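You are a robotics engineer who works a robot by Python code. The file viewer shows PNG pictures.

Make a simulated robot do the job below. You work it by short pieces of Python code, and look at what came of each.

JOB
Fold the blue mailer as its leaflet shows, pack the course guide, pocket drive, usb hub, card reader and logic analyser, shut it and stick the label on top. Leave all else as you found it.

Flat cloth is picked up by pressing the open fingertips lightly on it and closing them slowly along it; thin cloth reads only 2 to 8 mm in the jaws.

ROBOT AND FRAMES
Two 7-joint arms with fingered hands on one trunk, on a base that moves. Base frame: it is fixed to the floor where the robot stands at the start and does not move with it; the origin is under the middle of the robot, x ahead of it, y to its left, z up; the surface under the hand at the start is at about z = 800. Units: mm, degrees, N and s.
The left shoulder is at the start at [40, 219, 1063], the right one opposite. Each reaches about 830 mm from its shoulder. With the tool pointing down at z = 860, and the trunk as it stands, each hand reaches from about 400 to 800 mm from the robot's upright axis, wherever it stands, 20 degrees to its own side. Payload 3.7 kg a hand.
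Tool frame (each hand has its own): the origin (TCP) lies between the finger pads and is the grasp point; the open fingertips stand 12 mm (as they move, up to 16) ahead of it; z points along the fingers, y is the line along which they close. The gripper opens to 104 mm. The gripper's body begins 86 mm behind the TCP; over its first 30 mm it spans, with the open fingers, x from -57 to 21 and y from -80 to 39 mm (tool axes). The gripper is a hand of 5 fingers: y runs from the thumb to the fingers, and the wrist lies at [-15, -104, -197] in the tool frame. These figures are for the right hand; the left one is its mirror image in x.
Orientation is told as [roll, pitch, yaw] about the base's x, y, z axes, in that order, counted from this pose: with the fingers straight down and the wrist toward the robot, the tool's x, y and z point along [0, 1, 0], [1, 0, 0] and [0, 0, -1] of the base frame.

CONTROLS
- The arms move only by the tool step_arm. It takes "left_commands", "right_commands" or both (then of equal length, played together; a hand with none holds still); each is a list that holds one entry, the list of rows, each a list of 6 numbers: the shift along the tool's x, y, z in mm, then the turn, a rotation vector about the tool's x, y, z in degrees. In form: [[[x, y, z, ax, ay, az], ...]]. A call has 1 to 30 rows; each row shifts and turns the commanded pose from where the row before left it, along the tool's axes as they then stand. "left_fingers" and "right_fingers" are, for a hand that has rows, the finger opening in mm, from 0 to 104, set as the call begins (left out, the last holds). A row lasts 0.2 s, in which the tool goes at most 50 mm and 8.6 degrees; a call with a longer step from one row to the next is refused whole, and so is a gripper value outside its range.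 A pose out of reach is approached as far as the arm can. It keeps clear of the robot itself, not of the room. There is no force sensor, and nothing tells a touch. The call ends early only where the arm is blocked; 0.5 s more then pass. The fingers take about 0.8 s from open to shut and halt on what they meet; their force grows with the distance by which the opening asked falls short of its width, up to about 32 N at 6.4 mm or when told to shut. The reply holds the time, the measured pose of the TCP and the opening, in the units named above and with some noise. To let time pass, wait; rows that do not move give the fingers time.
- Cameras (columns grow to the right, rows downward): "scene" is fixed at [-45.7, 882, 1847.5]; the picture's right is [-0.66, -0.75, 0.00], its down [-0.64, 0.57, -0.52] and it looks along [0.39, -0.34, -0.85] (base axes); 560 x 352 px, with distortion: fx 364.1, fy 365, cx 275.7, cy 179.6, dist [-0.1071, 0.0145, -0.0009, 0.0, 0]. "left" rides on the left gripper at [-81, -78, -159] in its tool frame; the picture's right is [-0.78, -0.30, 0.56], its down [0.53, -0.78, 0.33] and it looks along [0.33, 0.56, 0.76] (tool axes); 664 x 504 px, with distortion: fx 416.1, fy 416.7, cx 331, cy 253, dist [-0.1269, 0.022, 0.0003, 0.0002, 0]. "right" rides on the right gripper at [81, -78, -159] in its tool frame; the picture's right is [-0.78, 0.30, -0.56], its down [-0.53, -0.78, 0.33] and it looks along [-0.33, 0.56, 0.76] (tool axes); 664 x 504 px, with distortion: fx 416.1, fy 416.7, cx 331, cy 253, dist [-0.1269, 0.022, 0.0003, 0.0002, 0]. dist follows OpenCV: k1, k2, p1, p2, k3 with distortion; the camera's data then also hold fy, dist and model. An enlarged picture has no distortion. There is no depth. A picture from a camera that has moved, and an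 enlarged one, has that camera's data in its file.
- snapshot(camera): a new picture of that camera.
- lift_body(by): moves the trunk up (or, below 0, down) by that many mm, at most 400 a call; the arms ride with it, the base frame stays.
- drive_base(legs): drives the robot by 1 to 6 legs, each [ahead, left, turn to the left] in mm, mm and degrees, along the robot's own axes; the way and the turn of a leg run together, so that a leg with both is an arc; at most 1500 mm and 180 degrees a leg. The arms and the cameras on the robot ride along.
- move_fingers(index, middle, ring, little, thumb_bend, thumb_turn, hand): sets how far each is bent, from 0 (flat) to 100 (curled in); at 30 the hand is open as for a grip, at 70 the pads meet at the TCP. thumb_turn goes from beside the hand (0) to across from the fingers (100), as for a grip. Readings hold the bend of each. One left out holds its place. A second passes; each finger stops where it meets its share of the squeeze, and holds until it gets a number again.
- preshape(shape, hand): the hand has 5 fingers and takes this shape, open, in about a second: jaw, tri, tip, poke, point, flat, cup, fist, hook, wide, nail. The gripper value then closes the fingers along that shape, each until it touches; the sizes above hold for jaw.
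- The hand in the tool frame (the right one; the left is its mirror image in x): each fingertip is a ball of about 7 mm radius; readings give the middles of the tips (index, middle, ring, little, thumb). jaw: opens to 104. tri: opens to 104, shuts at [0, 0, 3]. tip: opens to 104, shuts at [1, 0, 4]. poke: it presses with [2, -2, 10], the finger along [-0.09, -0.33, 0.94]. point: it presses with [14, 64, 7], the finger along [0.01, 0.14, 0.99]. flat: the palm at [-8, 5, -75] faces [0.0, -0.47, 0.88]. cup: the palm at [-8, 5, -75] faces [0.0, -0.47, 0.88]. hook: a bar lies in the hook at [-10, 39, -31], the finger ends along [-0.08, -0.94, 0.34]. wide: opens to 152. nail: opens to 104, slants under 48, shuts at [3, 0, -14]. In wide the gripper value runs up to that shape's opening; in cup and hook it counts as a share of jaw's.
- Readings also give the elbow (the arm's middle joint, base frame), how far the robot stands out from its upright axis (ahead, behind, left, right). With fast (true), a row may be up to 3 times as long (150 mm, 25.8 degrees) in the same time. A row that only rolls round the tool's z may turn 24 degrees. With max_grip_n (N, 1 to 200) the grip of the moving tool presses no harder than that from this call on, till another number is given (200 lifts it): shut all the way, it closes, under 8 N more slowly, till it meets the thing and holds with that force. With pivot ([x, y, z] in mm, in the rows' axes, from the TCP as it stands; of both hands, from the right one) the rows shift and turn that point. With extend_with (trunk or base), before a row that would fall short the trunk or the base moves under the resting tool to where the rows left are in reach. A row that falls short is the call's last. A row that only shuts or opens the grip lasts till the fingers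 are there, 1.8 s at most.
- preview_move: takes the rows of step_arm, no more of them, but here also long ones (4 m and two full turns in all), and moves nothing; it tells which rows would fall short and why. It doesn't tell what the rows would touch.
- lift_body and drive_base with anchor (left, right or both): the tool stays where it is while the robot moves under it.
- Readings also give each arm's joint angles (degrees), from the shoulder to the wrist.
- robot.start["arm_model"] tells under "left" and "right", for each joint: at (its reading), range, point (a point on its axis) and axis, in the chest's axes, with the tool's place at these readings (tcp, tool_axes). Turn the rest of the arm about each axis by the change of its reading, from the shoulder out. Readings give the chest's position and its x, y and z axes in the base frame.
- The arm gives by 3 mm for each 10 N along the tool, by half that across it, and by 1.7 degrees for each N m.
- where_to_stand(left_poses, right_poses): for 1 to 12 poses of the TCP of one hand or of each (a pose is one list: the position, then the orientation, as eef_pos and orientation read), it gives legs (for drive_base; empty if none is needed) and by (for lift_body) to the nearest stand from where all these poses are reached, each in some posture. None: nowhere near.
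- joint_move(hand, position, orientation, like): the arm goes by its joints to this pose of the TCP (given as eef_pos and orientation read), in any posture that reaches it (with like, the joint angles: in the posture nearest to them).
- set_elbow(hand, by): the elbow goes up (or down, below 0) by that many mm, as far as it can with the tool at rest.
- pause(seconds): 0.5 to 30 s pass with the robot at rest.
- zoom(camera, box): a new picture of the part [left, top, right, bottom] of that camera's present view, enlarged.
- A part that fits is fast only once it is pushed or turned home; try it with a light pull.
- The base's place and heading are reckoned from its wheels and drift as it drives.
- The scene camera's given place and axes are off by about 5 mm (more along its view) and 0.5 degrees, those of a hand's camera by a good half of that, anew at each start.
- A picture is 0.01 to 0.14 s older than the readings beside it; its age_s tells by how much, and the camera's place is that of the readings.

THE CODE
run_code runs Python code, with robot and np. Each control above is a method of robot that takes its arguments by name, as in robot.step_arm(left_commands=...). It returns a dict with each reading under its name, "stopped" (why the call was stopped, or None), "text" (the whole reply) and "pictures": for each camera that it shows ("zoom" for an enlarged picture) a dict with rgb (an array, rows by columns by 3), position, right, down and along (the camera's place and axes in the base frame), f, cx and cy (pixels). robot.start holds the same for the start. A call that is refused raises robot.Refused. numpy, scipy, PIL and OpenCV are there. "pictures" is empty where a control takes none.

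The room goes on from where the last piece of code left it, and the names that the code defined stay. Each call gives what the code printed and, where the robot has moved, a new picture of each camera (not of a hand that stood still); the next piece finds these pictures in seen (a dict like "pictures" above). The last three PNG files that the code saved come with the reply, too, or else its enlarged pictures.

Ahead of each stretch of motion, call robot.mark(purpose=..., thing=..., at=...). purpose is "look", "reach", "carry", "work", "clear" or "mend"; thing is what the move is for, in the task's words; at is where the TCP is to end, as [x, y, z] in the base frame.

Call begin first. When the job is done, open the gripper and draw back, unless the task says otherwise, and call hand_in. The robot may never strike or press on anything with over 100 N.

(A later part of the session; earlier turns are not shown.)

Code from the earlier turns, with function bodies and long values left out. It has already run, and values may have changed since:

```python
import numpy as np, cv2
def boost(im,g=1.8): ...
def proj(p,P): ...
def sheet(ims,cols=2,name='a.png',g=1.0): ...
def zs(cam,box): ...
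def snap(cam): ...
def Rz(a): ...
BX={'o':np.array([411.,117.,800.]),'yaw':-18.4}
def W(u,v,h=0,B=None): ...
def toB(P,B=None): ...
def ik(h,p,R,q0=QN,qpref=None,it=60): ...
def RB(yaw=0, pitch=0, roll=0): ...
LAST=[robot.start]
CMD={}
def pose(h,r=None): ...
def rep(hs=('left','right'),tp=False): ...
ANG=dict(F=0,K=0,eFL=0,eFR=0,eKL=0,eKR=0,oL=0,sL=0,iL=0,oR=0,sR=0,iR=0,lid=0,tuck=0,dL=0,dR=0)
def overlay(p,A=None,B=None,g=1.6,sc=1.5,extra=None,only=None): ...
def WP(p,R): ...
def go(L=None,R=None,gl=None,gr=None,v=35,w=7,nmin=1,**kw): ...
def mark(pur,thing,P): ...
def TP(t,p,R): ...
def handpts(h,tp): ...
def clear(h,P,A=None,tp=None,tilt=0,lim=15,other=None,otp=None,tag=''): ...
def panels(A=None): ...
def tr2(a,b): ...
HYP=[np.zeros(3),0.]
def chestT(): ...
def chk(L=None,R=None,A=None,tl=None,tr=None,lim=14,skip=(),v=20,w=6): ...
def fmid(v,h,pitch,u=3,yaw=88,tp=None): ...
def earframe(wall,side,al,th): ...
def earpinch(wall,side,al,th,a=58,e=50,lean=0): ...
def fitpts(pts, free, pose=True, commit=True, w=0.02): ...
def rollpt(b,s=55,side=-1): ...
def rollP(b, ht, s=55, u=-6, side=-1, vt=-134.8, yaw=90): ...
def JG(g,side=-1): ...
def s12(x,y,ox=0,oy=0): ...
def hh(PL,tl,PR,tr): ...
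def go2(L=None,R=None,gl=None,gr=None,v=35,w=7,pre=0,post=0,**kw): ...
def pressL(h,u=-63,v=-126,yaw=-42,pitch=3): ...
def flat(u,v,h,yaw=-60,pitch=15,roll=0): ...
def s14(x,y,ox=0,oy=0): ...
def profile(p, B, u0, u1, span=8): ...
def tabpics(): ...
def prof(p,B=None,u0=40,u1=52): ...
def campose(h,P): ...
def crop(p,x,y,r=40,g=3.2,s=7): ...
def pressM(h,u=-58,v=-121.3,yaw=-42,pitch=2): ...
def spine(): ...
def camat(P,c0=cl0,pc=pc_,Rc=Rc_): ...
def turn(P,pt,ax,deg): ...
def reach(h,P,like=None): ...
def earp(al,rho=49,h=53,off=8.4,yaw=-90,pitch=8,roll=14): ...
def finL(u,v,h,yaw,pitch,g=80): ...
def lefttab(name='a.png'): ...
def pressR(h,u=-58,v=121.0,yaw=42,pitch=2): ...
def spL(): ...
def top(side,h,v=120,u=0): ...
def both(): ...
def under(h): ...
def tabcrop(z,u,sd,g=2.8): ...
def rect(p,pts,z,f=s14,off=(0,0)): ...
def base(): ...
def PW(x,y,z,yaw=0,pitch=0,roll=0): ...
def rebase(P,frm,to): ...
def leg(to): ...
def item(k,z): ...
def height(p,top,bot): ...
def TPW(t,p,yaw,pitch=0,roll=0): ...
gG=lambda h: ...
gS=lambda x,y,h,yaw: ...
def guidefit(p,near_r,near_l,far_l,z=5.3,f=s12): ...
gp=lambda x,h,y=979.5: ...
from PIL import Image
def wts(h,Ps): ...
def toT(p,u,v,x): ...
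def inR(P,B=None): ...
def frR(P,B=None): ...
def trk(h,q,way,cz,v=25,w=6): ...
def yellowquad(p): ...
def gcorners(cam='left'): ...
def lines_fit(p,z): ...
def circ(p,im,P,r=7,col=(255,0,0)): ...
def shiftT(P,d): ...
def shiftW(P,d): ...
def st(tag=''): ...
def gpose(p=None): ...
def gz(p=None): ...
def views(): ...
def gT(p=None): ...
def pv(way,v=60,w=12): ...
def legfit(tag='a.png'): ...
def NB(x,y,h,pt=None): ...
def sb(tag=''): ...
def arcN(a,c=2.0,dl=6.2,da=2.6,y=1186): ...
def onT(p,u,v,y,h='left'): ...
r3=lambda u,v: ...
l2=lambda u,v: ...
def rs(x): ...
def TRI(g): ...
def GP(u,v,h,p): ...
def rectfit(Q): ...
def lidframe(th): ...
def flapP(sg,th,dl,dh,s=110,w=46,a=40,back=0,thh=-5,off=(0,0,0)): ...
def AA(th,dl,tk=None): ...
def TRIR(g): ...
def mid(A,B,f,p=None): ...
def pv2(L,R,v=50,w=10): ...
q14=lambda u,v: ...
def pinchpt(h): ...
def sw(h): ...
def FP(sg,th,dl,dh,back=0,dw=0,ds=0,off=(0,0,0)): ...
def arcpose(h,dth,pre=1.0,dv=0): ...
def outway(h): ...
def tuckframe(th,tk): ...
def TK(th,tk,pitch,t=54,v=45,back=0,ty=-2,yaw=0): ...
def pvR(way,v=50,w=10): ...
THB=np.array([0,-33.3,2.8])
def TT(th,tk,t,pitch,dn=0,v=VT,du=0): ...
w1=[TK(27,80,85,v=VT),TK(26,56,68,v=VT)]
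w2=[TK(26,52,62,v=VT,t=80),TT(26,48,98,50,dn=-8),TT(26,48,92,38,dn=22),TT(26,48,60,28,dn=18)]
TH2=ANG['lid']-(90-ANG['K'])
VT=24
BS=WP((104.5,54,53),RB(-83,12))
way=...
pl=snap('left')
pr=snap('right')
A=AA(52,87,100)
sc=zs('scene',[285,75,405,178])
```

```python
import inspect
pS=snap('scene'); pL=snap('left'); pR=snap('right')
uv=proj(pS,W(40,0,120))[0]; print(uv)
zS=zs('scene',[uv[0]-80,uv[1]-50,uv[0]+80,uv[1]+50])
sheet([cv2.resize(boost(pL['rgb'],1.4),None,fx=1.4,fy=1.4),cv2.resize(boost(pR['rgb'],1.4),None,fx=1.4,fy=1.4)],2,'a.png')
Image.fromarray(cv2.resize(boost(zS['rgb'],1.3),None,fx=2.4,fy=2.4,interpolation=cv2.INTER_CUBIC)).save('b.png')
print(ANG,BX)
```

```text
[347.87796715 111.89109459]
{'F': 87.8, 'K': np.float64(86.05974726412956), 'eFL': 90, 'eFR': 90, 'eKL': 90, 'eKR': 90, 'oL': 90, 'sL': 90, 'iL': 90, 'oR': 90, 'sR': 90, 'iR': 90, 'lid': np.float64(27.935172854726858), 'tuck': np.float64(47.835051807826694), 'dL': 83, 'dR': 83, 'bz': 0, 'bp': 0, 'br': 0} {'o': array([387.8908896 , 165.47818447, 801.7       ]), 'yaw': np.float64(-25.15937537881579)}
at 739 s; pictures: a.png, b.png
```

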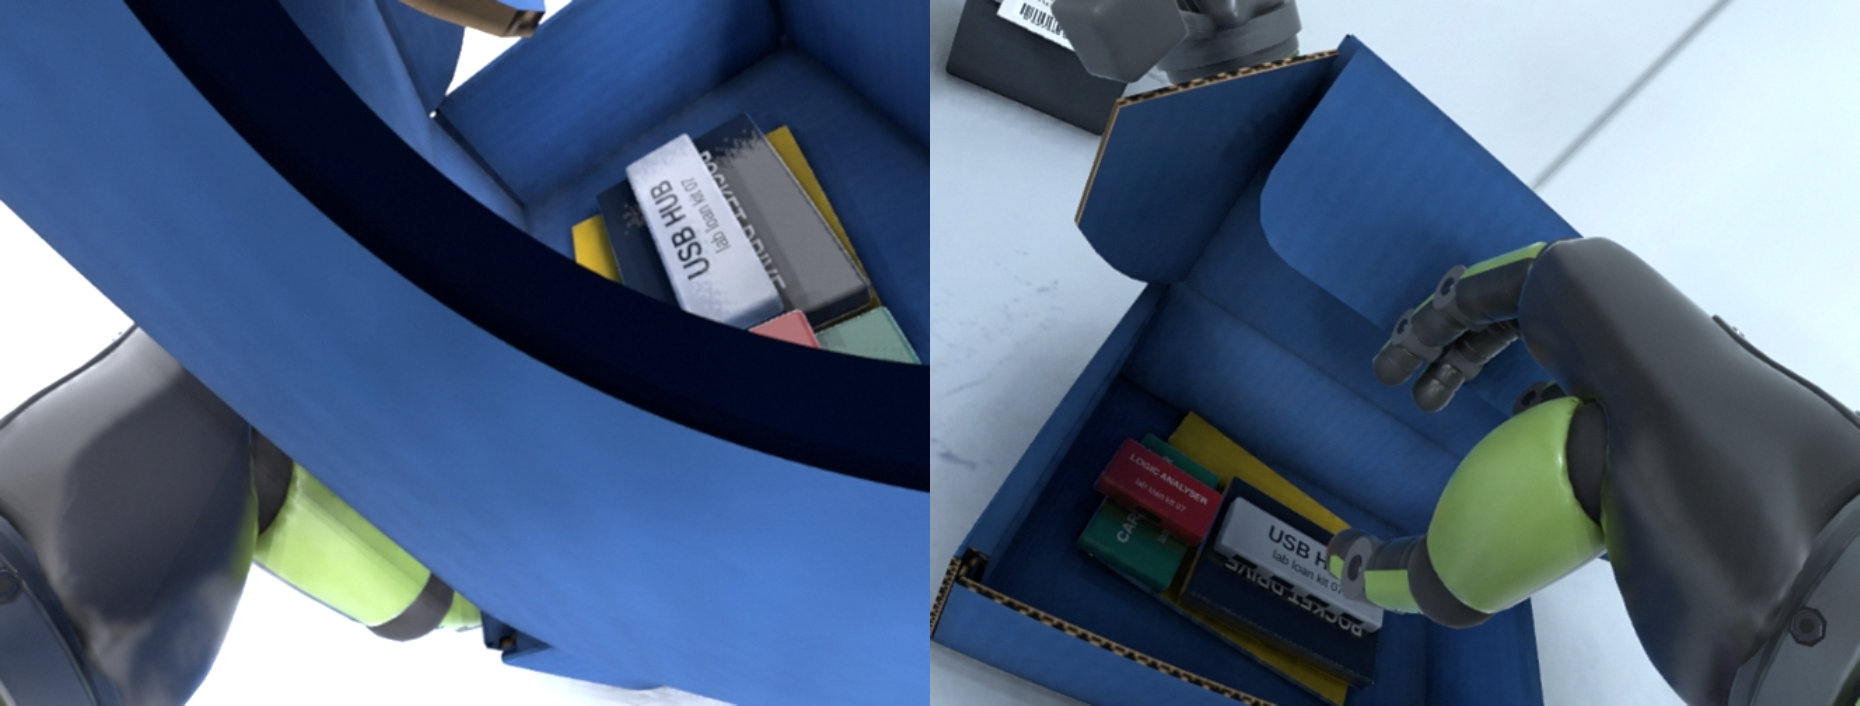

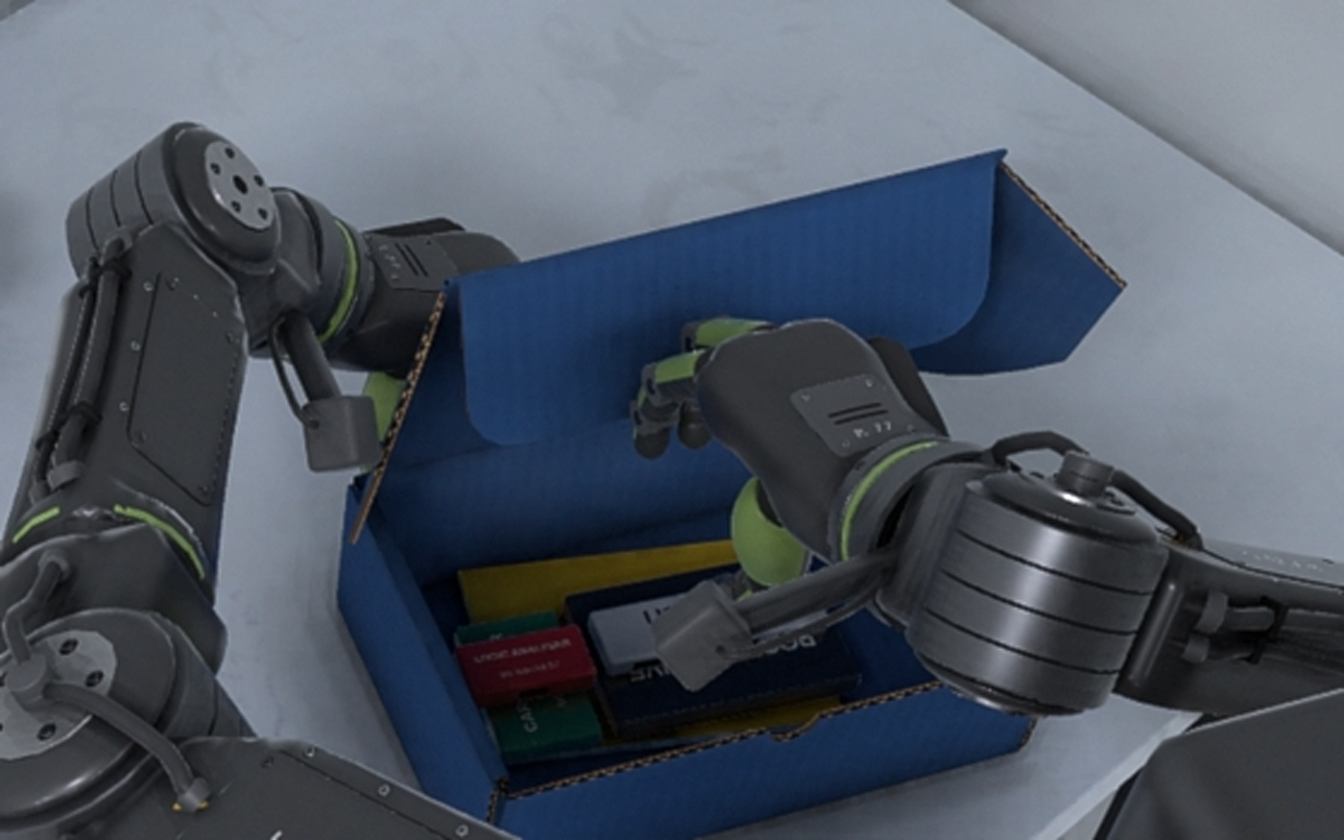

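```python
P0=panels({'lid':0,'tuck':0,'dL':0,'dR':0,'K':90})
for k in ['lid','tuck','dL','F','K','oL']: print(k,P0[k].round(1).tolist())
z24=lambda u,v:((u+.5)/2.4-.5,(v+.5)/2.4-.5)
ANG.update({'lid':8,'tuck':125,'dL':50,'dR':50})
pts=[(zS,'lid',1,z24(1004,150)),(zS,'lid',2,z24(447,280)),(zS,'dR',5,z24(1127,285)),(zS,'dR',6,z24(1067,360)),(zS,'oL',2,z24(352,485)),(zS,'oL',3,z24(339,604)),
(pR,'lid',2,q14(1349,36)),(pR,'dL',5,q14(1118,102)),(pR,'dL',6,q14(1077,222))]
fitpts(pts,['lid','dL','dR','K'],commit=False)
pts=[(zS,'lid',1,z24(1004,150)),(zS,'lid',2,z24(447,280)),(zS,'dR',6,z24(1127,285)),(zS,'dR',5,z24(1067,360)),(zS,'oL',2,z24(352,485)),(zS,'oL',3,z24(339,604)),
(pR,'lid',2,q14(1349,36)),(pR,'dL',6,q14(1118,102)),(pR,'dL',5,q14(1077,222))]
fitpts(pts,['lid','dL','dR','K'],commit=False)
```

```text
lid [[81.5, -115.4, 79.9], [81.5, -115.4, 239.1], [81.5, 115.4, 239.1], [81.5, 115.4, 79.9]]
tuck [[81.5, -110.6, 239.1], [81.5, -110.6, 290.7], [81.5, -108.1, 300.6], [81.5, -100.2, 308.5], [81.5, -89.3, 312.0], [81.5, 89.3, 312.0], [81.5, 100.2, 308.5], [81.5, 108.1, 300.6], [81.5, 110.6, 290.7], [81.5, 110.6, 239.1]]
dL [[81.5, 114.9, 81.8], [81.5, 125.8, 83.8], [81.5, 140.7, 91.8], [81.5, 156.5, 106.6], [81.5, 171.4, 126.5], [81.5, 183.8, 150.3], [81.5, 183.8, 207.8], [81.5, 114.9, 231.6]]
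F [[-81.5, -122.5, 1.5], [-84.6, -122.5, 79.8], [-84.6, -10.9, 79.8], [-84.2, -6.9, 71.9], [-84.2, 0.0, 69.4], [-84.2, 6.9, 71.9], [-84.6, 10.9, 79.8], [-84.6, 122.5, 79.8], [-81.5, 122.5, 1.5]]
K [[81.5, -122.5, 1.5], [81.5, -122.5, 79.9], [81.5, 122.5, 79.9], [81.5, 122.5, 1.5]]
oL [[-83.3, 125.6, 1.5], [-83.3, 125.6, 80.4], [83.3, 125.6, 80.4], [83.3, 125.6, 1.5]]
res mm [ 2.8  2.4 67.5 14.9  0.4  0.4  6.2 60.3 34.8] [388.  156.5 -24.4] {'lid': 14.7, 'dL': 66.5, 'dR': 71.9, 'K': 89.7}
res mm [3.2 4.4 1.1 0.9 1.2 0.7 5.5 3.4 0.8] [389.  156.2 -23.7] {'lid': 9.9, 'dL': 50.2, 'dR': 48.5, 'K': 93.7}
at 739 s; pictures: none, as the robot has not moved
```

```python
fitpts(pts,['lid','dL','dR','K'],commit=True)
ANG['tuck']=135
Image.fromarray(overlay(zS,g=1.3,sc=2.4)).save('b.png')
sheet([overlay(pL,g=1.4,sc=1.4),overlay(pR,g=1.4,sc=1.4)],2,'a.png')
rep(tp=True)
```

```text
res mm [3.2 4.4 1.1 0.9 1.2 0.7 5.5 3.4 0.8] [389.  156.2 -23.7] {'lid': 9.9, 'dL': 50.2, 'dR': 48.5, 'K': 93.7}
t 739.1 stopped None chest [-43.7, 347.4, 1212.3]
left B [100.4  60.7  52.6] err [-0.7  1.2 -0.4] 0.4 gap 58.6 q [ 60  22 -63  52 106 -63 -73] elbow [ 362  513 1067]
   tipsB [[94.5, 22.3, 56.6], [112.7, 25.0, 56.5], [123.3, 82.0, 105.9], [134.6, 84.4, 111.8], [96.7, 97.2, 41.5]] 
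   tipsT [[-9.5, 37.6, 4.0], [8.9, 36.7, 3.8], [24.6, -7.6, -56.2], [36.0, -7.6, -62.3], [-0.2, -38.2, 3.2]] [47.0, 47.0, 95.0, 96.0, 48.0, 100.0]
right B [-33.1  33.1 153.2] err [-5.   0.4  2. ] 0.4 gap 51.7 q [  39    7  -69  117  -17 -103   65] elbow [ 78  26 972]
   tipsB [[-0.6, 41.4, 162.4], [-2.9, 23.4, 162.1], [-61.2, 9.2, 202.4], [-65.0, -2.2, 206.3], [-63.3, 34.1, 137.9]] 
   tipsT [[9.0, 33.4, 3.8], [-9.1, 31.5, 3.3], [-24.4, -6.9, -56.0], [-35.9, -8.7, -61.0], [0.4, -33.7, 2.7]] [50.0, 51.0, 95.0, 96.0, 50.0, 100.0]
at 739 s; pictures: b.png, a.png
```

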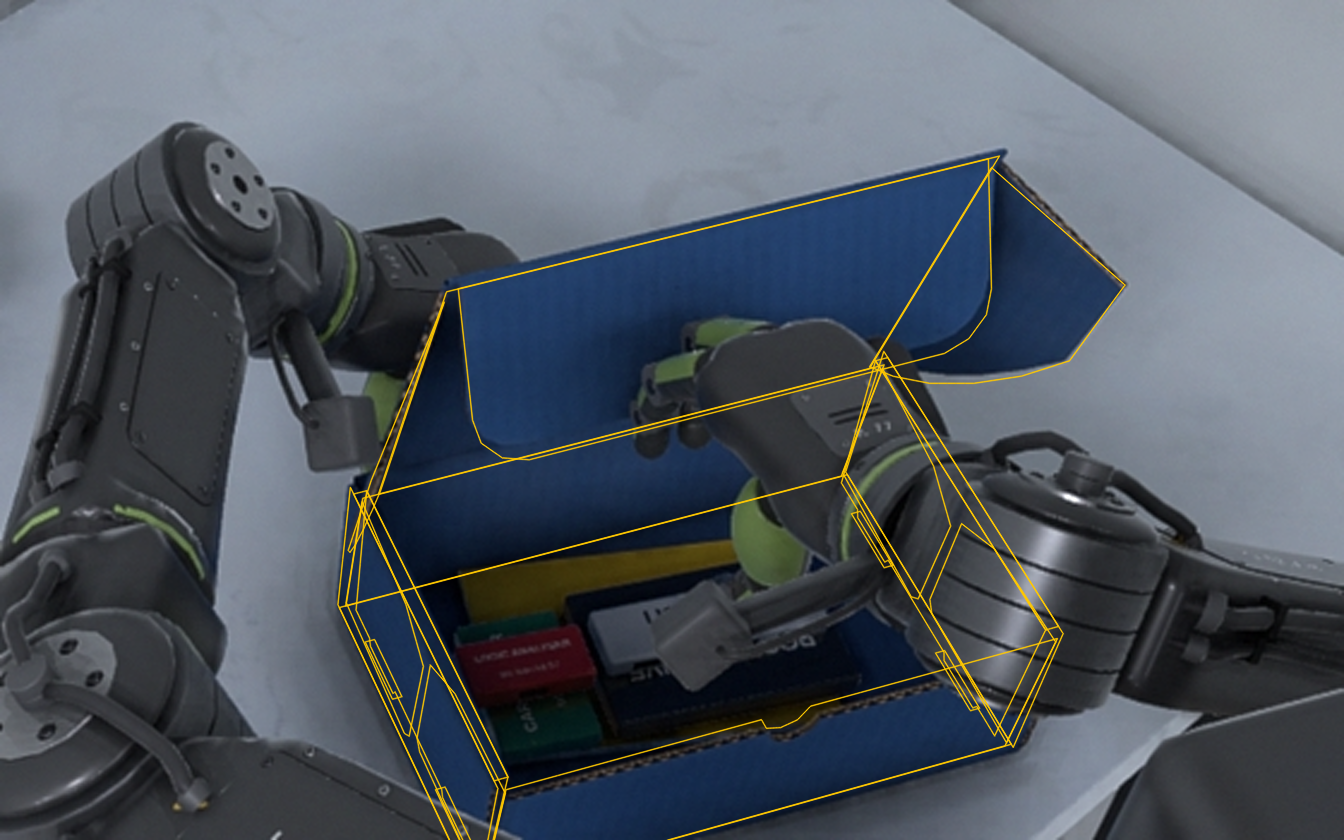

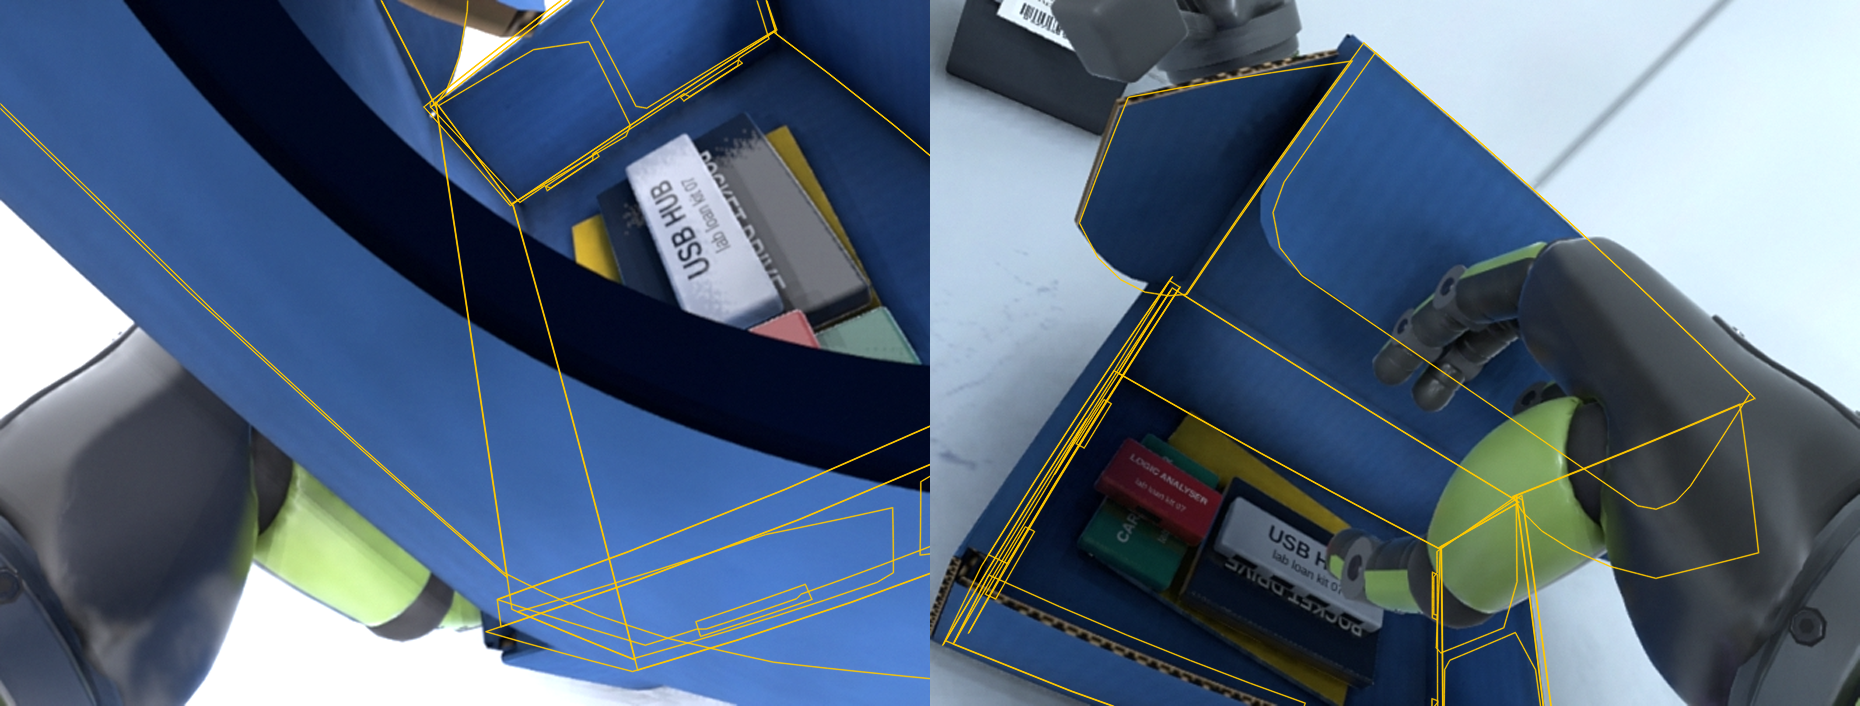

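```python
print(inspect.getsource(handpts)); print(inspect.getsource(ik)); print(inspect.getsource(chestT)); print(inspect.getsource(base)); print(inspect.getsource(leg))
print(LAST[0]['text'][:2500])
print({k:[j['range'] for j in v['joints']] if 'joints' in v else v for k,v in robot.start['arm_model'].items() if k in('left','right')})
print(robot.start['text'][:3000])
```

```text
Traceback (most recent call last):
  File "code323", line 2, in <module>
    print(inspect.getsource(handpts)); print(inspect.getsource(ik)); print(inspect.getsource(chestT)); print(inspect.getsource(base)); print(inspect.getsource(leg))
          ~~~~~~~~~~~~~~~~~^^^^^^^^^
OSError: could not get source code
at 739 s; pictures: none, as the robot has not moved
```

```python
n_,X_,r_=handpts('right',TRIR(50))
for a,b,c in zip(n_,X_,r_): print(a,b.round().astype(int).tolist(),round(float(c),1),end=' | ')
print()
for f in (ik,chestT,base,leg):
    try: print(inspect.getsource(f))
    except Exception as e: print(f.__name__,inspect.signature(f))
print(LAST[0]['text'][:2000])
am=robot.start['arm_model']; print(type(am['right']), str(am['right'])[:1500])
```

```text
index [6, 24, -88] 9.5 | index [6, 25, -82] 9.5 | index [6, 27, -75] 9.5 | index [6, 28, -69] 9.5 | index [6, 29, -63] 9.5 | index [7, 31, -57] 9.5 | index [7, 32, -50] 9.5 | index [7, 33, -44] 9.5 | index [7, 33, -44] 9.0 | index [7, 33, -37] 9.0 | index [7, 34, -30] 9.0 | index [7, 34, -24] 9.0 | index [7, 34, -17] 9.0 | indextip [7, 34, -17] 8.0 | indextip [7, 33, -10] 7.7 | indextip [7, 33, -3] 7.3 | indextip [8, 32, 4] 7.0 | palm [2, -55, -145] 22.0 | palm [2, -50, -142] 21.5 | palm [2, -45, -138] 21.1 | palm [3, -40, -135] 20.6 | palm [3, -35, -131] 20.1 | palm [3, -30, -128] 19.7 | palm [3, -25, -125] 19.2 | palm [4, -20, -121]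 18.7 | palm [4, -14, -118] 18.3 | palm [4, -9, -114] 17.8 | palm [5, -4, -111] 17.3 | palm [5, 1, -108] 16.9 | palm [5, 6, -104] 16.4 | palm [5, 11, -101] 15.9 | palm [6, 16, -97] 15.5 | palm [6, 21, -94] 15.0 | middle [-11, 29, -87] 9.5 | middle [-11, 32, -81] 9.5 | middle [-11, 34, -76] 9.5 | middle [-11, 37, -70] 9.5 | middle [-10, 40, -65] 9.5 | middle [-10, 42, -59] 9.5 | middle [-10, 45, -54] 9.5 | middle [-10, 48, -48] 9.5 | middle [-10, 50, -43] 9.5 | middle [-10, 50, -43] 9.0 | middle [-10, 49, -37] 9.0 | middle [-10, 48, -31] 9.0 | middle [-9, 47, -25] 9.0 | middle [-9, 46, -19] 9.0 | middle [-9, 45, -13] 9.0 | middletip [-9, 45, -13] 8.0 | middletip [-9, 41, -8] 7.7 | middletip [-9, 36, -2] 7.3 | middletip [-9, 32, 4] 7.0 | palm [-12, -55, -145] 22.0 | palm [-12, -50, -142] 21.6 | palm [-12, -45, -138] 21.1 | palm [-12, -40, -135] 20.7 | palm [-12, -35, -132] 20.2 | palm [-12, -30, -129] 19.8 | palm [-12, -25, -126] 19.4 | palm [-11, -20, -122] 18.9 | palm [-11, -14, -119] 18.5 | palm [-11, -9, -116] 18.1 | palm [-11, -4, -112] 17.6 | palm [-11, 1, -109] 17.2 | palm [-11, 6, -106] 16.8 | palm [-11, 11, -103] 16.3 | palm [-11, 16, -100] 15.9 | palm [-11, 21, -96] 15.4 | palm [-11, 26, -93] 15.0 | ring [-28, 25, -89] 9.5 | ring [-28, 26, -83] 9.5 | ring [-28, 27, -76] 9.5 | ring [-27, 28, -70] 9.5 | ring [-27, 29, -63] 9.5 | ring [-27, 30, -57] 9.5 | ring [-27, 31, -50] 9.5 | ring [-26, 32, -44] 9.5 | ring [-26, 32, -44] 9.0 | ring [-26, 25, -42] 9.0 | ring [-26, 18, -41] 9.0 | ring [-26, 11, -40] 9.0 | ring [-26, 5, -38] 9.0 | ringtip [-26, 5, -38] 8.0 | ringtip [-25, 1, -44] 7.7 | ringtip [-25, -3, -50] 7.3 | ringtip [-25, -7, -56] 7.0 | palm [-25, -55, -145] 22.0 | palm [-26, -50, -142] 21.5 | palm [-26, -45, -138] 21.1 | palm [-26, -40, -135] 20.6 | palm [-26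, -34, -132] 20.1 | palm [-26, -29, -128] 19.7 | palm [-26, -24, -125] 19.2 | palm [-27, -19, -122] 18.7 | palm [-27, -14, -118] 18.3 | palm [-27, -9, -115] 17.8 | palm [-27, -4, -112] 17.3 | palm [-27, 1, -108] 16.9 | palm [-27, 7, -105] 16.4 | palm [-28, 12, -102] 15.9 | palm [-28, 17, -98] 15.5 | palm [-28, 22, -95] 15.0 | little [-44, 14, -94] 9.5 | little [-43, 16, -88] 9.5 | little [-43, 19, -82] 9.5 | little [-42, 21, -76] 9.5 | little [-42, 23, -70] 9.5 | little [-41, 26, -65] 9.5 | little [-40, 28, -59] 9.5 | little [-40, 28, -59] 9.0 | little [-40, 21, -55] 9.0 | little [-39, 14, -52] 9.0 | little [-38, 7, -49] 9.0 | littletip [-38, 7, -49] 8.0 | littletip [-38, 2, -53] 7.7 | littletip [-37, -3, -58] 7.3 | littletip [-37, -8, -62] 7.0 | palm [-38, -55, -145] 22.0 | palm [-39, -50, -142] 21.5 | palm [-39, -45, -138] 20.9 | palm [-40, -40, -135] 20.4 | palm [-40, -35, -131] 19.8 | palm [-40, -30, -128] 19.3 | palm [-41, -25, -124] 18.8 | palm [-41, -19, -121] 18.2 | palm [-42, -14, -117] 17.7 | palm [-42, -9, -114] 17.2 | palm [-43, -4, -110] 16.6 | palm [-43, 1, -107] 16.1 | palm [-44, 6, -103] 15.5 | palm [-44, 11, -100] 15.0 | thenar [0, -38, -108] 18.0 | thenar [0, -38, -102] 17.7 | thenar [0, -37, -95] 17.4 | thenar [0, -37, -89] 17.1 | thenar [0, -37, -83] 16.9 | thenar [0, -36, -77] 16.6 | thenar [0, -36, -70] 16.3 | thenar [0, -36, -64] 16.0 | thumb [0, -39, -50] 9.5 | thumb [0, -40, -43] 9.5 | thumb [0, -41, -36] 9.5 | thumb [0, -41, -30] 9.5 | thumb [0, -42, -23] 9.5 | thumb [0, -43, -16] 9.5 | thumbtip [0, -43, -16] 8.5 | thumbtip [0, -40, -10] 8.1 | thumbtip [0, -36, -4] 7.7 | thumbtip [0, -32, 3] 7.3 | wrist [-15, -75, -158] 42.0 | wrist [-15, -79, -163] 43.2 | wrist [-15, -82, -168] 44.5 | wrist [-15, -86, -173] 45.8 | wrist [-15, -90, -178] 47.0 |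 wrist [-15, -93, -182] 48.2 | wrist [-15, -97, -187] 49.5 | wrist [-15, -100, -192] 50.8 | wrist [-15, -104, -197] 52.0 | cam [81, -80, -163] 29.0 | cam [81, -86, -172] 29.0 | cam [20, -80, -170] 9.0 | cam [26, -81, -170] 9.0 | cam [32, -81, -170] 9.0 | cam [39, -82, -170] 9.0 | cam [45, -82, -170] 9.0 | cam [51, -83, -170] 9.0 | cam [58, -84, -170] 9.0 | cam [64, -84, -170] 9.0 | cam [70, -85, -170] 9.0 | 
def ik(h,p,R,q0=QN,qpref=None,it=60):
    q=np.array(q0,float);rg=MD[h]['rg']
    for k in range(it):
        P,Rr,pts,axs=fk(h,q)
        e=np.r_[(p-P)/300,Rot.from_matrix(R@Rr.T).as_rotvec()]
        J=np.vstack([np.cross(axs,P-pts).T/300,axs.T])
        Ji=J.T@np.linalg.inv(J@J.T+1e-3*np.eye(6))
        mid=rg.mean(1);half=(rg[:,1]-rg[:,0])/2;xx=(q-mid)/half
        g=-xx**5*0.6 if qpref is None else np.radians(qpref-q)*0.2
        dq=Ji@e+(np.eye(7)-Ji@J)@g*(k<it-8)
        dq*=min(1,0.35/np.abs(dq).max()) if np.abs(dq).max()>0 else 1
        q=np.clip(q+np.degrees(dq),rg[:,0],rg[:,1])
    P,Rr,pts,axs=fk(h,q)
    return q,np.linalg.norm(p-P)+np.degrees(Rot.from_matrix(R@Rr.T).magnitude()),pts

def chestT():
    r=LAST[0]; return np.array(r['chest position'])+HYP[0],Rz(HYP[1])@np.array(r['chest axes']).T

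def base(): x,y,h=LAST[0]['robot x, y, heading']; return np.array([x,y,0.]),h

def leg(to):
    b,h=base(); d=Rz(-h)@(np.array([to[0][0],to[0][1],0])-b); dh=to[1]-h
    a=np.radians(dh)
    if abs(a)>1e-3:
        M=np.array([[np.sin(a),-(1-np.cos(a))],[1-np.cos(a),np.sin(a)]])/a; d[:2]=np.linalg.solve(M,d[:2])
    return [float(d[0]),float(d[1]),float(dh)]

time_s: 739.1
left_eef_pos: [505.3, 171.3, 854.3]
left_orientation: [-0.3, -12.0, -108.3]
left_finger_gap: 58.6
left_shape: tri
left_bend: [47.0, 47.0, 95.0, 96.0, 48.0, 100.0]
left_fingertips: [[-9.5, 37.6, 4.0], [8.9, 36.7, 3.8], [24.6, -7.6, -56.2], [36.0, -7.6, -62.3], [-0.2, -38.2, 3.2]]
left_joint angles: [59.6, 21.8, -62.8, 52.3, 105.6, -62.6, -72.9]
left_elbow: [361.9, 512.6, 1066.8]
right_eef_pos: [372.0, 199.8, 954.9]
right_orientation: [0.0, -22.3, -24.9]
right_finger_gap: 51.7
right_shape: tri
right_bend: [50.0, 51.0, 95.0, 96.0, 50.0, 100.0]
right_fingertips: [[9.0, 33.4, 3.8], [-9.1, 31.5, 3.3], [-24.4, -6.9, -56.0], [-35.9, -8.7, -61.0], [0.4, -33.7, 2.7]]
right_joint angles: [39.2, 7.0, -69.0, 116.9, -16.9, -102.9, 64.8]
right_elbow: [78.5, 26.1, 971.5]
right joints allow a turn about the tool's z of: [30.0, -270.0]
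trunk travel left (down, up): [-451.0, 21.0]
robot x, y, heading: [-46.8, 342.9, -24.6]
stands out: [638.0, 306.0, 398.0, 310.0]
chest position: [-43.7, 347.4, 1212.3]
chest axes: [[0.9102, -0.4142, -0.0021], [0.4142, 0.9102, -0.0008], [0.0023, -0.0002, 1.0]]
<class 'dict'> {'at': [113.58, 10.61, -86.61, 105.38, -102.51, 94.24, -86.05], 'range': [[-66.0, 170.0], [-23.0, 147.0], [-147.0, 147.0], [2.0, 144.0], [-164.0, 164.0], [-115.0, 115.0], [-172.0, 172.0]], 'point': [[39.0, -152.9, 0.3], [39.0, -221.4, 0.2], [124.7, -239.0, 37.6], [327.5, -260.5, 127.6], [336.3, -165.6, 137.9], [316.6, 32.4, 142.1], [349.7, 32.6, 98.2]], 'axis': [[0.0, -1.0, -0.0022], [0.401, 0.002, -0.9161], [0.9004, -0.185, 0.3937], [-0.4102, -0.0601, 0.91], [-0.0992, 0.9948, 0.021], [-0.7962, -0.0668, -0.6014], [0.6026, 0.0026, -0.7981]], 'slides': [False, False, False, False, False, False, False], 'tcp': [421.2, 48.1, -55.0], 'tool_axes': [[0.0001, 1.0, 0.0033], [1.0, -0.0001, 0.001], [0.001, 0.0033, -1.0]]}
at 739 s; pictures: none, as the robot has not moved
```

```python
def hinge():
    K=np.radians(90-ANG['K']); return np.array([81.5+78.4*np.sin(K),0,1.5+78.4*np.cos(K)])
def CG(sg,th,dl,s=118,w=46,b=40,g=56,fn=0,tn=0,sf=None):
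    # thumb on the flap's outer face (tn off it), fingers behind the lid (fn off it); b: lean of the hand from the lid's plane toward the outer diagonal
    H,es,n=lidframe(th); V=np.array([0,sg,0.]); d=np.radians(dl)
    ew=np.cos(d)*V+np.sin(d)*n; m=np.sin(d)*V-np.cos(d)*n
    T=H+s*es+115*V+w*ew+(8.2+tn)*m
    sf=s if sf is None else sf
    dn=(T-H)@n+8.2+fn; D=g+14; dv=np.sqrt(max(D*D-dn*dn-(sf-s)**2,25))
    Fp=T-dn*n-dv*V+(sf-s)*es
    y=(Fp-T)/np.linalg.norm(Fp-T); e1=es-(es@y)*y; e1/=np.linalg.norm(e1); Dg=np.cross(e1,y); Dg*=np.sign(Dg@(V-n))
    b=np.radians(b); z=-(np.cos(b)*e1+np.sin(b)*Dg); R=np.c_[np.cross(y,z),y,z]
    return TP((0,0,3.3),(T+Fp)/2,R)
print(HYP)
ANG['K']=88
ax=Rz(base()[1])@np.array([1,0,0.])
for back in (0,60):
    HYP[0]=-back*ax
    for th,dl in((12,48),(15,95),(58,92)):
        for b in (0,20,40,60):
            o=[]
            for h,sg in(('left',1),('right',-1)):
                P=CG(sg,th,dl,b=b); o.append(reach(h,P))
            print(back,th,dl,b,o)
HYP[0]=np.zeros(3)
```

```text
[array([0., 0., 0.]), 0.0]
0 12 48 0 [([66, 48, -64, 106, 71, -58, -7], np.float64(0.0), 400), ([65, 45, -63, 105, 70, -59, -8], np.float64(0.0), 405)]
0 12 48 20 [([63, 43, -55, 90, 93, -67, -19], np.float64(0.0), 461), ([63, 40, -55, 88, 92, -67, -19], np.float64(0.0), 466)]
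0 12 48 40 [([61, 35, -48, 70, 105, -80, -26], np.float64(0.0), 523), ([62, 32, -49, 68, 105, -80, -26], np.float64(0.0), 528)]
0 12 48 60 [([63, 25, -43, 45, 113, -94, -29], np.float64(0.0), 578), ([64, 23, -44, 43, 112, -95, -30], np.float64(0.0), 583)]
0 15 95 0 [([63, 46, -67, 118, 44, -62, 30], np.float64(0.0), 351), ([62, 43, -65, 116, 44, -63, 28], np.float64(0.0), 357)]
0 15 95 20 [([59, 49, -59, 107, 71, -52, 15], np.float64(0.0), 394), ([57, 45, -56, 106, 70, -55, 14], np.float64(0.0), 399)]
0 15 95 40 [([47, 42, -40, 94, 92, -60, -2], np.float64(0.0), 447), ([48, 39, -40, 92, 91, -62, -2], np.float64(0.0), 451)]
0 15 95 60 [([41, 31, -26, 78, 102, -74, -10], np.float64(0.0), 500), ([43, 29, -28, 76, 102, -74, -11], np.float64(0.0), 504)]
0 58 92 0 [([-12, 23, -25, 126, -24, -20, 6], np.float64(0.0), 313), ([15, 46, -60, 125, -53, -42, 56], np.float64(0.0), 317)]
0 58 92 20 [([-2, 41, -27, 125, 18, -19, -2], np.float64(0.0), 317), ([22, 55, -58, 124, -31, -23, 61], np.float64(0.0), 321)]
0 58 92 40 [([14, 54, -38, 116, 88, -14, -43], np.float64(0.0), 356), ([37, 61, -67, 116, -2, 0, 55], np.float64(0.0), 360)]
0 58 92 60 [([10, 27, -7, 101, 97, -62, -54], np.float64(0.0), 418), ([51, 58, -79, 101, -11, 26, 82], np.float64(0.0), 421)]
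60 12 48 0 [([67, 40, -62, 90, 75, -58, -18], np.float64(0.0), 460), ([67, 37, -61, 89, 74, -59, -19], np.float64(0.0), 465)]
60 12 48 20 [([67, 33, -54, 71, 93, -70, -29], np.float64(0.0), 521), ([68, 31, -54, 69, 92, -71, -30], np.float64(0.0), 526)]
60 12 48 40 [([70, 23, -47, 43, 102, -86, -37], np.float64(0.0), 582), ([71, 20, -47, 40, 101, -86, -39], np.float64(0.0), 587)]
60 12 48 60 [([71, 15, -35, 22, 100, -101, -39], np.float64(28.5), 606), ([80, 8, -38, 2, 98, -102, -49], np.float64(29.6), 611)]
60 15 95 0 [([65, 41, -66, 103, 48, -58, 21], np.float64(0.0), 410), ([64, 38, -63, 102, 48, -59, 18], np.float64(0.0), 416)]
60 15 95 20 [([61, 41, -57, 92, 76, -54, 5], np.float64(0.0), 454), ([60, 37, -55, 90, 74, -56, 3], np.float64(0.0), 459)]
60 15 95 40 [([53, 33, -39, 76, 92, -65, -11], np.float64(0.0), 505), ([54, 30, -40, 74, 91, -66, -11], np.float64(0.0), 510)]
60 15 95 60 [([52, 24, -27, 56, 101, -79, -19], np.float64(0.0), 557), ([54, 22, -29, 54, 101, -79, -20], np.float64(0.0), 562)]
60 58 92 0 [([-1, 22, -25, 117, -14, -20, 0], np.float64(0.0), 354), ([23, 42, -59, 116, -47, -37, 56], np.float64(0.0), 358)]
60 58 92 20 [([10, 38, -30, 115, 29, -19, -10], np.float64(0.0), 364), ([30, 50, -59, 114, -22, -17, 56], np.float64(0.0), 368)]
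60 58 92 40 [([15, 37, -23, 104, 87, -33, -51], np.float64(0.0), 406), ([51, 55, -77, 103, 4, 5, 55], np.float64(0.0), 410)]
60 58 92 60 [([21, 24, -10, 87, 97, -65, -57], np.float64(0.0), 469), ([56, 51, -79, 86, -13, 32, 86], np.float64(0.0), 473)]
at 739 s; pictures: none, as the robot has not moved
```

```python
ANG['K']=90; ANG['lid']=13.6; ANG['tuck']=135
camB=lambda h,P: toB(P[0]+P[1]@np.array([-81 if h=='left' else 81,-78,-159]))
print('left cam',camB('left',CMD['left']).round())
G=60
PRE={h:shiftT(CG(sg,13,46,b=32,g=G,fn=10,tn=6),[0,0,-48]) for h,sg in(('left',1),('right',-1))}
for h in PRE: print(h,toB(PRE[h][0]).round(),reach(h,PRE[h]))
pl=toB(CMD['left'][0]); pr=toB(CMD['right'][0])
WL=[(W(*(pl+[12,22,10])),CMD['left'][1]),mid(CMD['left'],PRE['left'],0.35,(118,125,120)),mid(CMD['left'],PRE['left'],0.75,(92,150,195)),PRE['left']]
Rr=WP((0,0,0),RB(0,34))
WR=[WP((-70,20,153),RB(0,30)),WP((-96,-30,158),RB(5,35)),mid(WP((0,0,0),RB(5,35)),PRE['right'],0.25,(-92,-150,180)),mid(WP((0,0,0),RB(5,35)),PRE['right'],0.65,(-30,-222,215)),mid(WP((0,0,0),RB(5,35)),PRE['right'],0.92,(45,-195,238)),PRE['right']]
for A in ({'lid':13.6,'tuck':135},{'lid':20,'tuck':75},{'lid':8,'tuck':75}):
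    chk(WL,WR,A,TRI(G),TRIR(G),lim=25)
print(pv2(WL,WR))
```

```text
left cam [ 10. 160. 192.]
left [ 65. 142. 242.] ([67, 40, -50, 76, 103, -77, -22], np.float64(0.0), 504)
right [  65. -142.  242.] ([68, 37, -51, 75, 103, -77, -22], np.float64(0.0), 509)
rows 24 {('left', 'K'): (8, 'thumb', 0), ('left', 'eKL'): (9, 'thumb', 0), ('left', 'lid'): (9, 'thumb', 0), ('left', 'dL'): (-11, 'cam', 0), ('left', 'oL'): (8, 'thumb', 0), ('left', 'iL'): (11, 'thumb', 0), ('right', 'tuck'): (8, 'middletip', 0), ('right', 'lid'): (23, 'indextip', 22), ('right', 'dR'): (25, 'indextip', 22)}
left max err 0.0 end q [66, 39, -48, 76, 102, -78, -22] elbow [376.0, 601.0, 1119.0] min y elbow/wrist 508 315 min z elbow 1068
    q4 49.0 76.0 q6 -78.0 -67.0
right max err 38.2 end q [66, 36, -48, 75, 101, -79, -22] elbow [53.0, -132.0, 1118.0] min y elbow/wrist -166 -166 min z elbow 900
    q4 75.0 144.0 q6 -99.0 -48.0
rows 24 {('left', 'K'): (8, 'thumb', 0), ('left', 'eKL'): (9, 'thumb', 0), ('left', 'lid'): (9, 'thumb', 0), ('left', 'dL'): (-1, 'cam', 0), ('left', 'oL'): (8, 'thumb', 0), ('left', 'iL'): (11, 'thumb', 0), ('right', 'tuck'): (-10, 'middle', 0), ('right', 'dR'): (23, 'middletip', 13)}
left max err 0.0 end q [66, 39, -48, 76, 102, -78, -22] elbow [376.0, 601.0, 1119.0] min y elbow/wrist 508 315 min z elbow 1068
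    q4 49.0 76.0 q6 -78.0 -67.0
right max err 38.2 end q [66, 36, -48, 75, 101, -79, -22] elbow [53.0, -132.0, 1118.0] min y elbow/wrist -166 -166 min z elbow 900
    q4 75.0 144.0 q6 -99.0 -48.0
rows 24 {('left', 'K'): (8, 'thumb', 0), ('left', 'eKL'): (9, 'thumb', 0), ('left', 'lid'): (6, 'thenar', 0), ('left', 'dL'): (-18, 'cam', 0), ('left', 'oL'): (8, 'thumb', 0), ('left', 'iL'): (11, 'thumb', 0), ('right', 'tuck'): (12, 'indextip', 22), ('left', 'tuck'): (12, 'indextip', 23), ('right', 'lid'): (9, 'indextip', 22), ('right', 'dR'): (13, 'indextip', 22)}
left max err 0.0 end q [66, 39, -48, 76, 102, -78, -22] elbow [376.0, 601.0, 1119.0] min y elbow/wrist 508 315 min z elbow 1068
    q4 49.0 76.0 q6 -78.0 -67.0
right max err 38.2 end q [66, 36, -48, 75, 101, -79, -22] elbow [53.0, -132.0, 1118.0] min y elbow/wrist -166 -166 min z elbow 900
    q4 75.0 144.0 q6 -99.0 -48.0
right hand would fall short: row 4, 5, 6, 7, 8 (row 4: joint 4 at its end (1 is at the shoulder); short by 45.0 mm and 6.0 degrees; another posture of the arm reaches the last pose; with extend_with the robot looks for a place from which the rows are in reach)
at 739 s; pictures: scene
```

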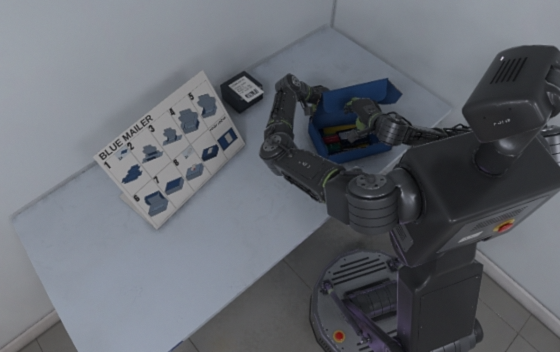

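```python
B1=WP((-86,-125,168),RB(55,48))
WR=[WP((-64,20,151),RB(8,33)),WP((-84,-25,154),RB(32,47)),B1,mid(B1,PRE['right'],0.45,(-35,-212,205)),mid(B1,PRE['right'],0.85,(42,-195,238)),PRE['right']]
for A in ({'lid':13.6,'tuck':135},{'lid':20,'tuck':75}):
    chk(WL,WR,A,TRI(G),TRIR(G),lim=30)
for P in WR: clear('right',P,{'lid':20,'tuck':75},TRIR(G),lim=35); print(reach('right',P))
print(pv2(WL,WR))
```

```text
rows 25 {('left', 'K'): (8, 'thumb', 0), ('left', 'eKL'): (9, 'thumb', 0), ('left', 'lid'): (9, 'thumb', 0), ('left', 'dL'): (-11, 'cam', 0), ('left', 'oL'): (8, 'thumb', 0), ('left', 'iL'): (11, 'thumb', 0), ('right', 'tuck'): (4, 'middletip', 0), ('right', 'dR'): (24, 'middletip', 15), ('right', 'lid'): (22, 'indextip', 23), ('left', 'tuck'): (28, 'indextip', 24)}
left max err 0.0 end q [66, 39, -48, 76, 102, -78, -22] elbow [376.0, 601.0, 1119.0] min y elbow/wrist 508 315 min z elbow 1068
    q4 49.0 76.0 q6 -78.0 -67.0
right max err 0.0 end q [96, 43, -101, 75, -42, 56, 145] elbow [40.0, -155.0, 1233.0] min y elbow/wrist -187 -176 min z elbow 917
    q4 75.0 134.0 q6 -96.0 56.0
rows 25 {('left', 'K'): (8, 'thumb', 0), ('left', 'eKL'): (9, 'thumb', 0), ('left', 'lid'): (9, 'thumb', 0), ('left', 'dL'): (-2, 'cam', 0), ('left', 'oL'): (8, 'thumb', 0), ('left', 'iL'): (11, 'thumb', 0), ('right', 'tuck'): (-11, 'middle', 0), ('right', 'dR'): (23, 'middletip', 15)}
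left max err 0.0 end q [66, 39, -48, 76, 102, -78, -22] elbow [376.0, 601.0, 1119.0] min y elbow/wrist 508 315 min z elbow 1068
    q4 49.0 76.0 q6 -78.0 -67.0
right max err 0.0 end q [96, 43, -101, 75, -42, 56, 145] elbow [40.0, -155.0, 1233.0] min y elbow/wrist -187 -176 min z elbow 917
    q4 75.0 134.0 q6 -96.0 56.0
 right [-64, 20, 151] tuck:middle -7
([8, 5, -54, 127, -38, -75, 41], np.float64(0.0), 309)
 right [-84, -25, 154] tuck:middle 15
([13, 41, -58, 134, -34, -41, 64], np.float64(0.0), 276)
 right [-86, -125, 168] tuck:middle 18
([7, 67, -37, 125, -16, 9, 69], np.float64(0.0), 317)
 right [-35, -212, 205] 
([15, 50, -4, 110, 101, -63, -36], np.float64(0.0), 384)
 right [42, -195, 238] 
([57, 46, -40, 84, 104, -75, -27], np.float64(0.0), 480)
 right [65, -142, 242] 
([68, 37, -51, 75, 103, -77, -22], np.float64(0.0), 509)
every row is in reach
at 739 s; pictures: scene
```

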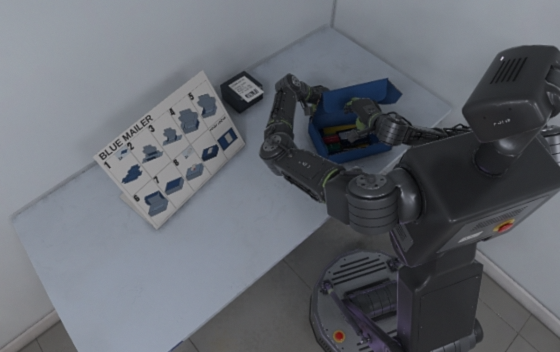

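```python
mark('mend','dust flaps of the blue mailer',PRE['right'])
ok=go(WL,WR,gr=G,v=32,w=7)
rep(tp=True)
pS=snap('scene'); pL=snap('left'); pR=snap('right')
uv=proj(pS,W(40,0,120))[0]
zS=zs('scene',[uv[0]-80,uv[1]-50,uv[0]+80,uv[1]+50])
ANG.update({'lid':18,'tuck':75})
Image.fromarray(overlay(zS,g=1.3,sc=2.4)).save('b.png')
sheet([overlay(pL,g=1.4,sc=1.4),overlay(pR,g=1.4,sc=1.4)],2,'a.png')
```

```text
t 744.5 stopped None chest [-42.3, 346.1, 1210.9]
left B [ 64.4 144.  240.5] err [-0.8  2.3 -1.6] 0.4 gap 59.0 q [ 71  43 -59  77 110 -72 -23] elbow [ 378  620 1142]
   tipsB [[76.3, 107.2, 245.1], [90.6, 116.7, 238.5], [93.4, 178.9, 282.4], [104.0, 186.2, 283.9], [42.5, 174.6, 232.7]] 
   tipsT [[-9.5, 37.6, 4.0], [8.9, 36.7, 3.8], [24.6, -7.6, -56.2], [36.0, -7.6, -62.3], [-0.2, -38.2, 3.2]] [47.0, 47.0, 95.0, 96.0, 48.0, 100.0]
right B [  62.5 -139.5  241.5] err [-2.7  2.2 -0.6] 0.4 gap 60.0 q [ 81  43 -75  76 -60  65 154] elbow [  37 -156 1176]
   tipsB [[74.6, -103.1, 245.8], [89.4, -110.8, 239.0], [91.9, -173.3, 283.7], [101.4, -181.7, 283.9], [41.1, -170.1, 233.4]] 
   tipsT [[8.8, 37.4, 3.9], [-9.2, 38.1, 4.4], [-24.4, -6.9, -56.0], [-35.9, -8.7, -61.0], [0.1, -38.0, 3.6]] [47.0, 46.0, 95.0, 96.0, 47.0, 100.0]
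at 745 s; pictures: scene, right, left, b.png, a.png
```

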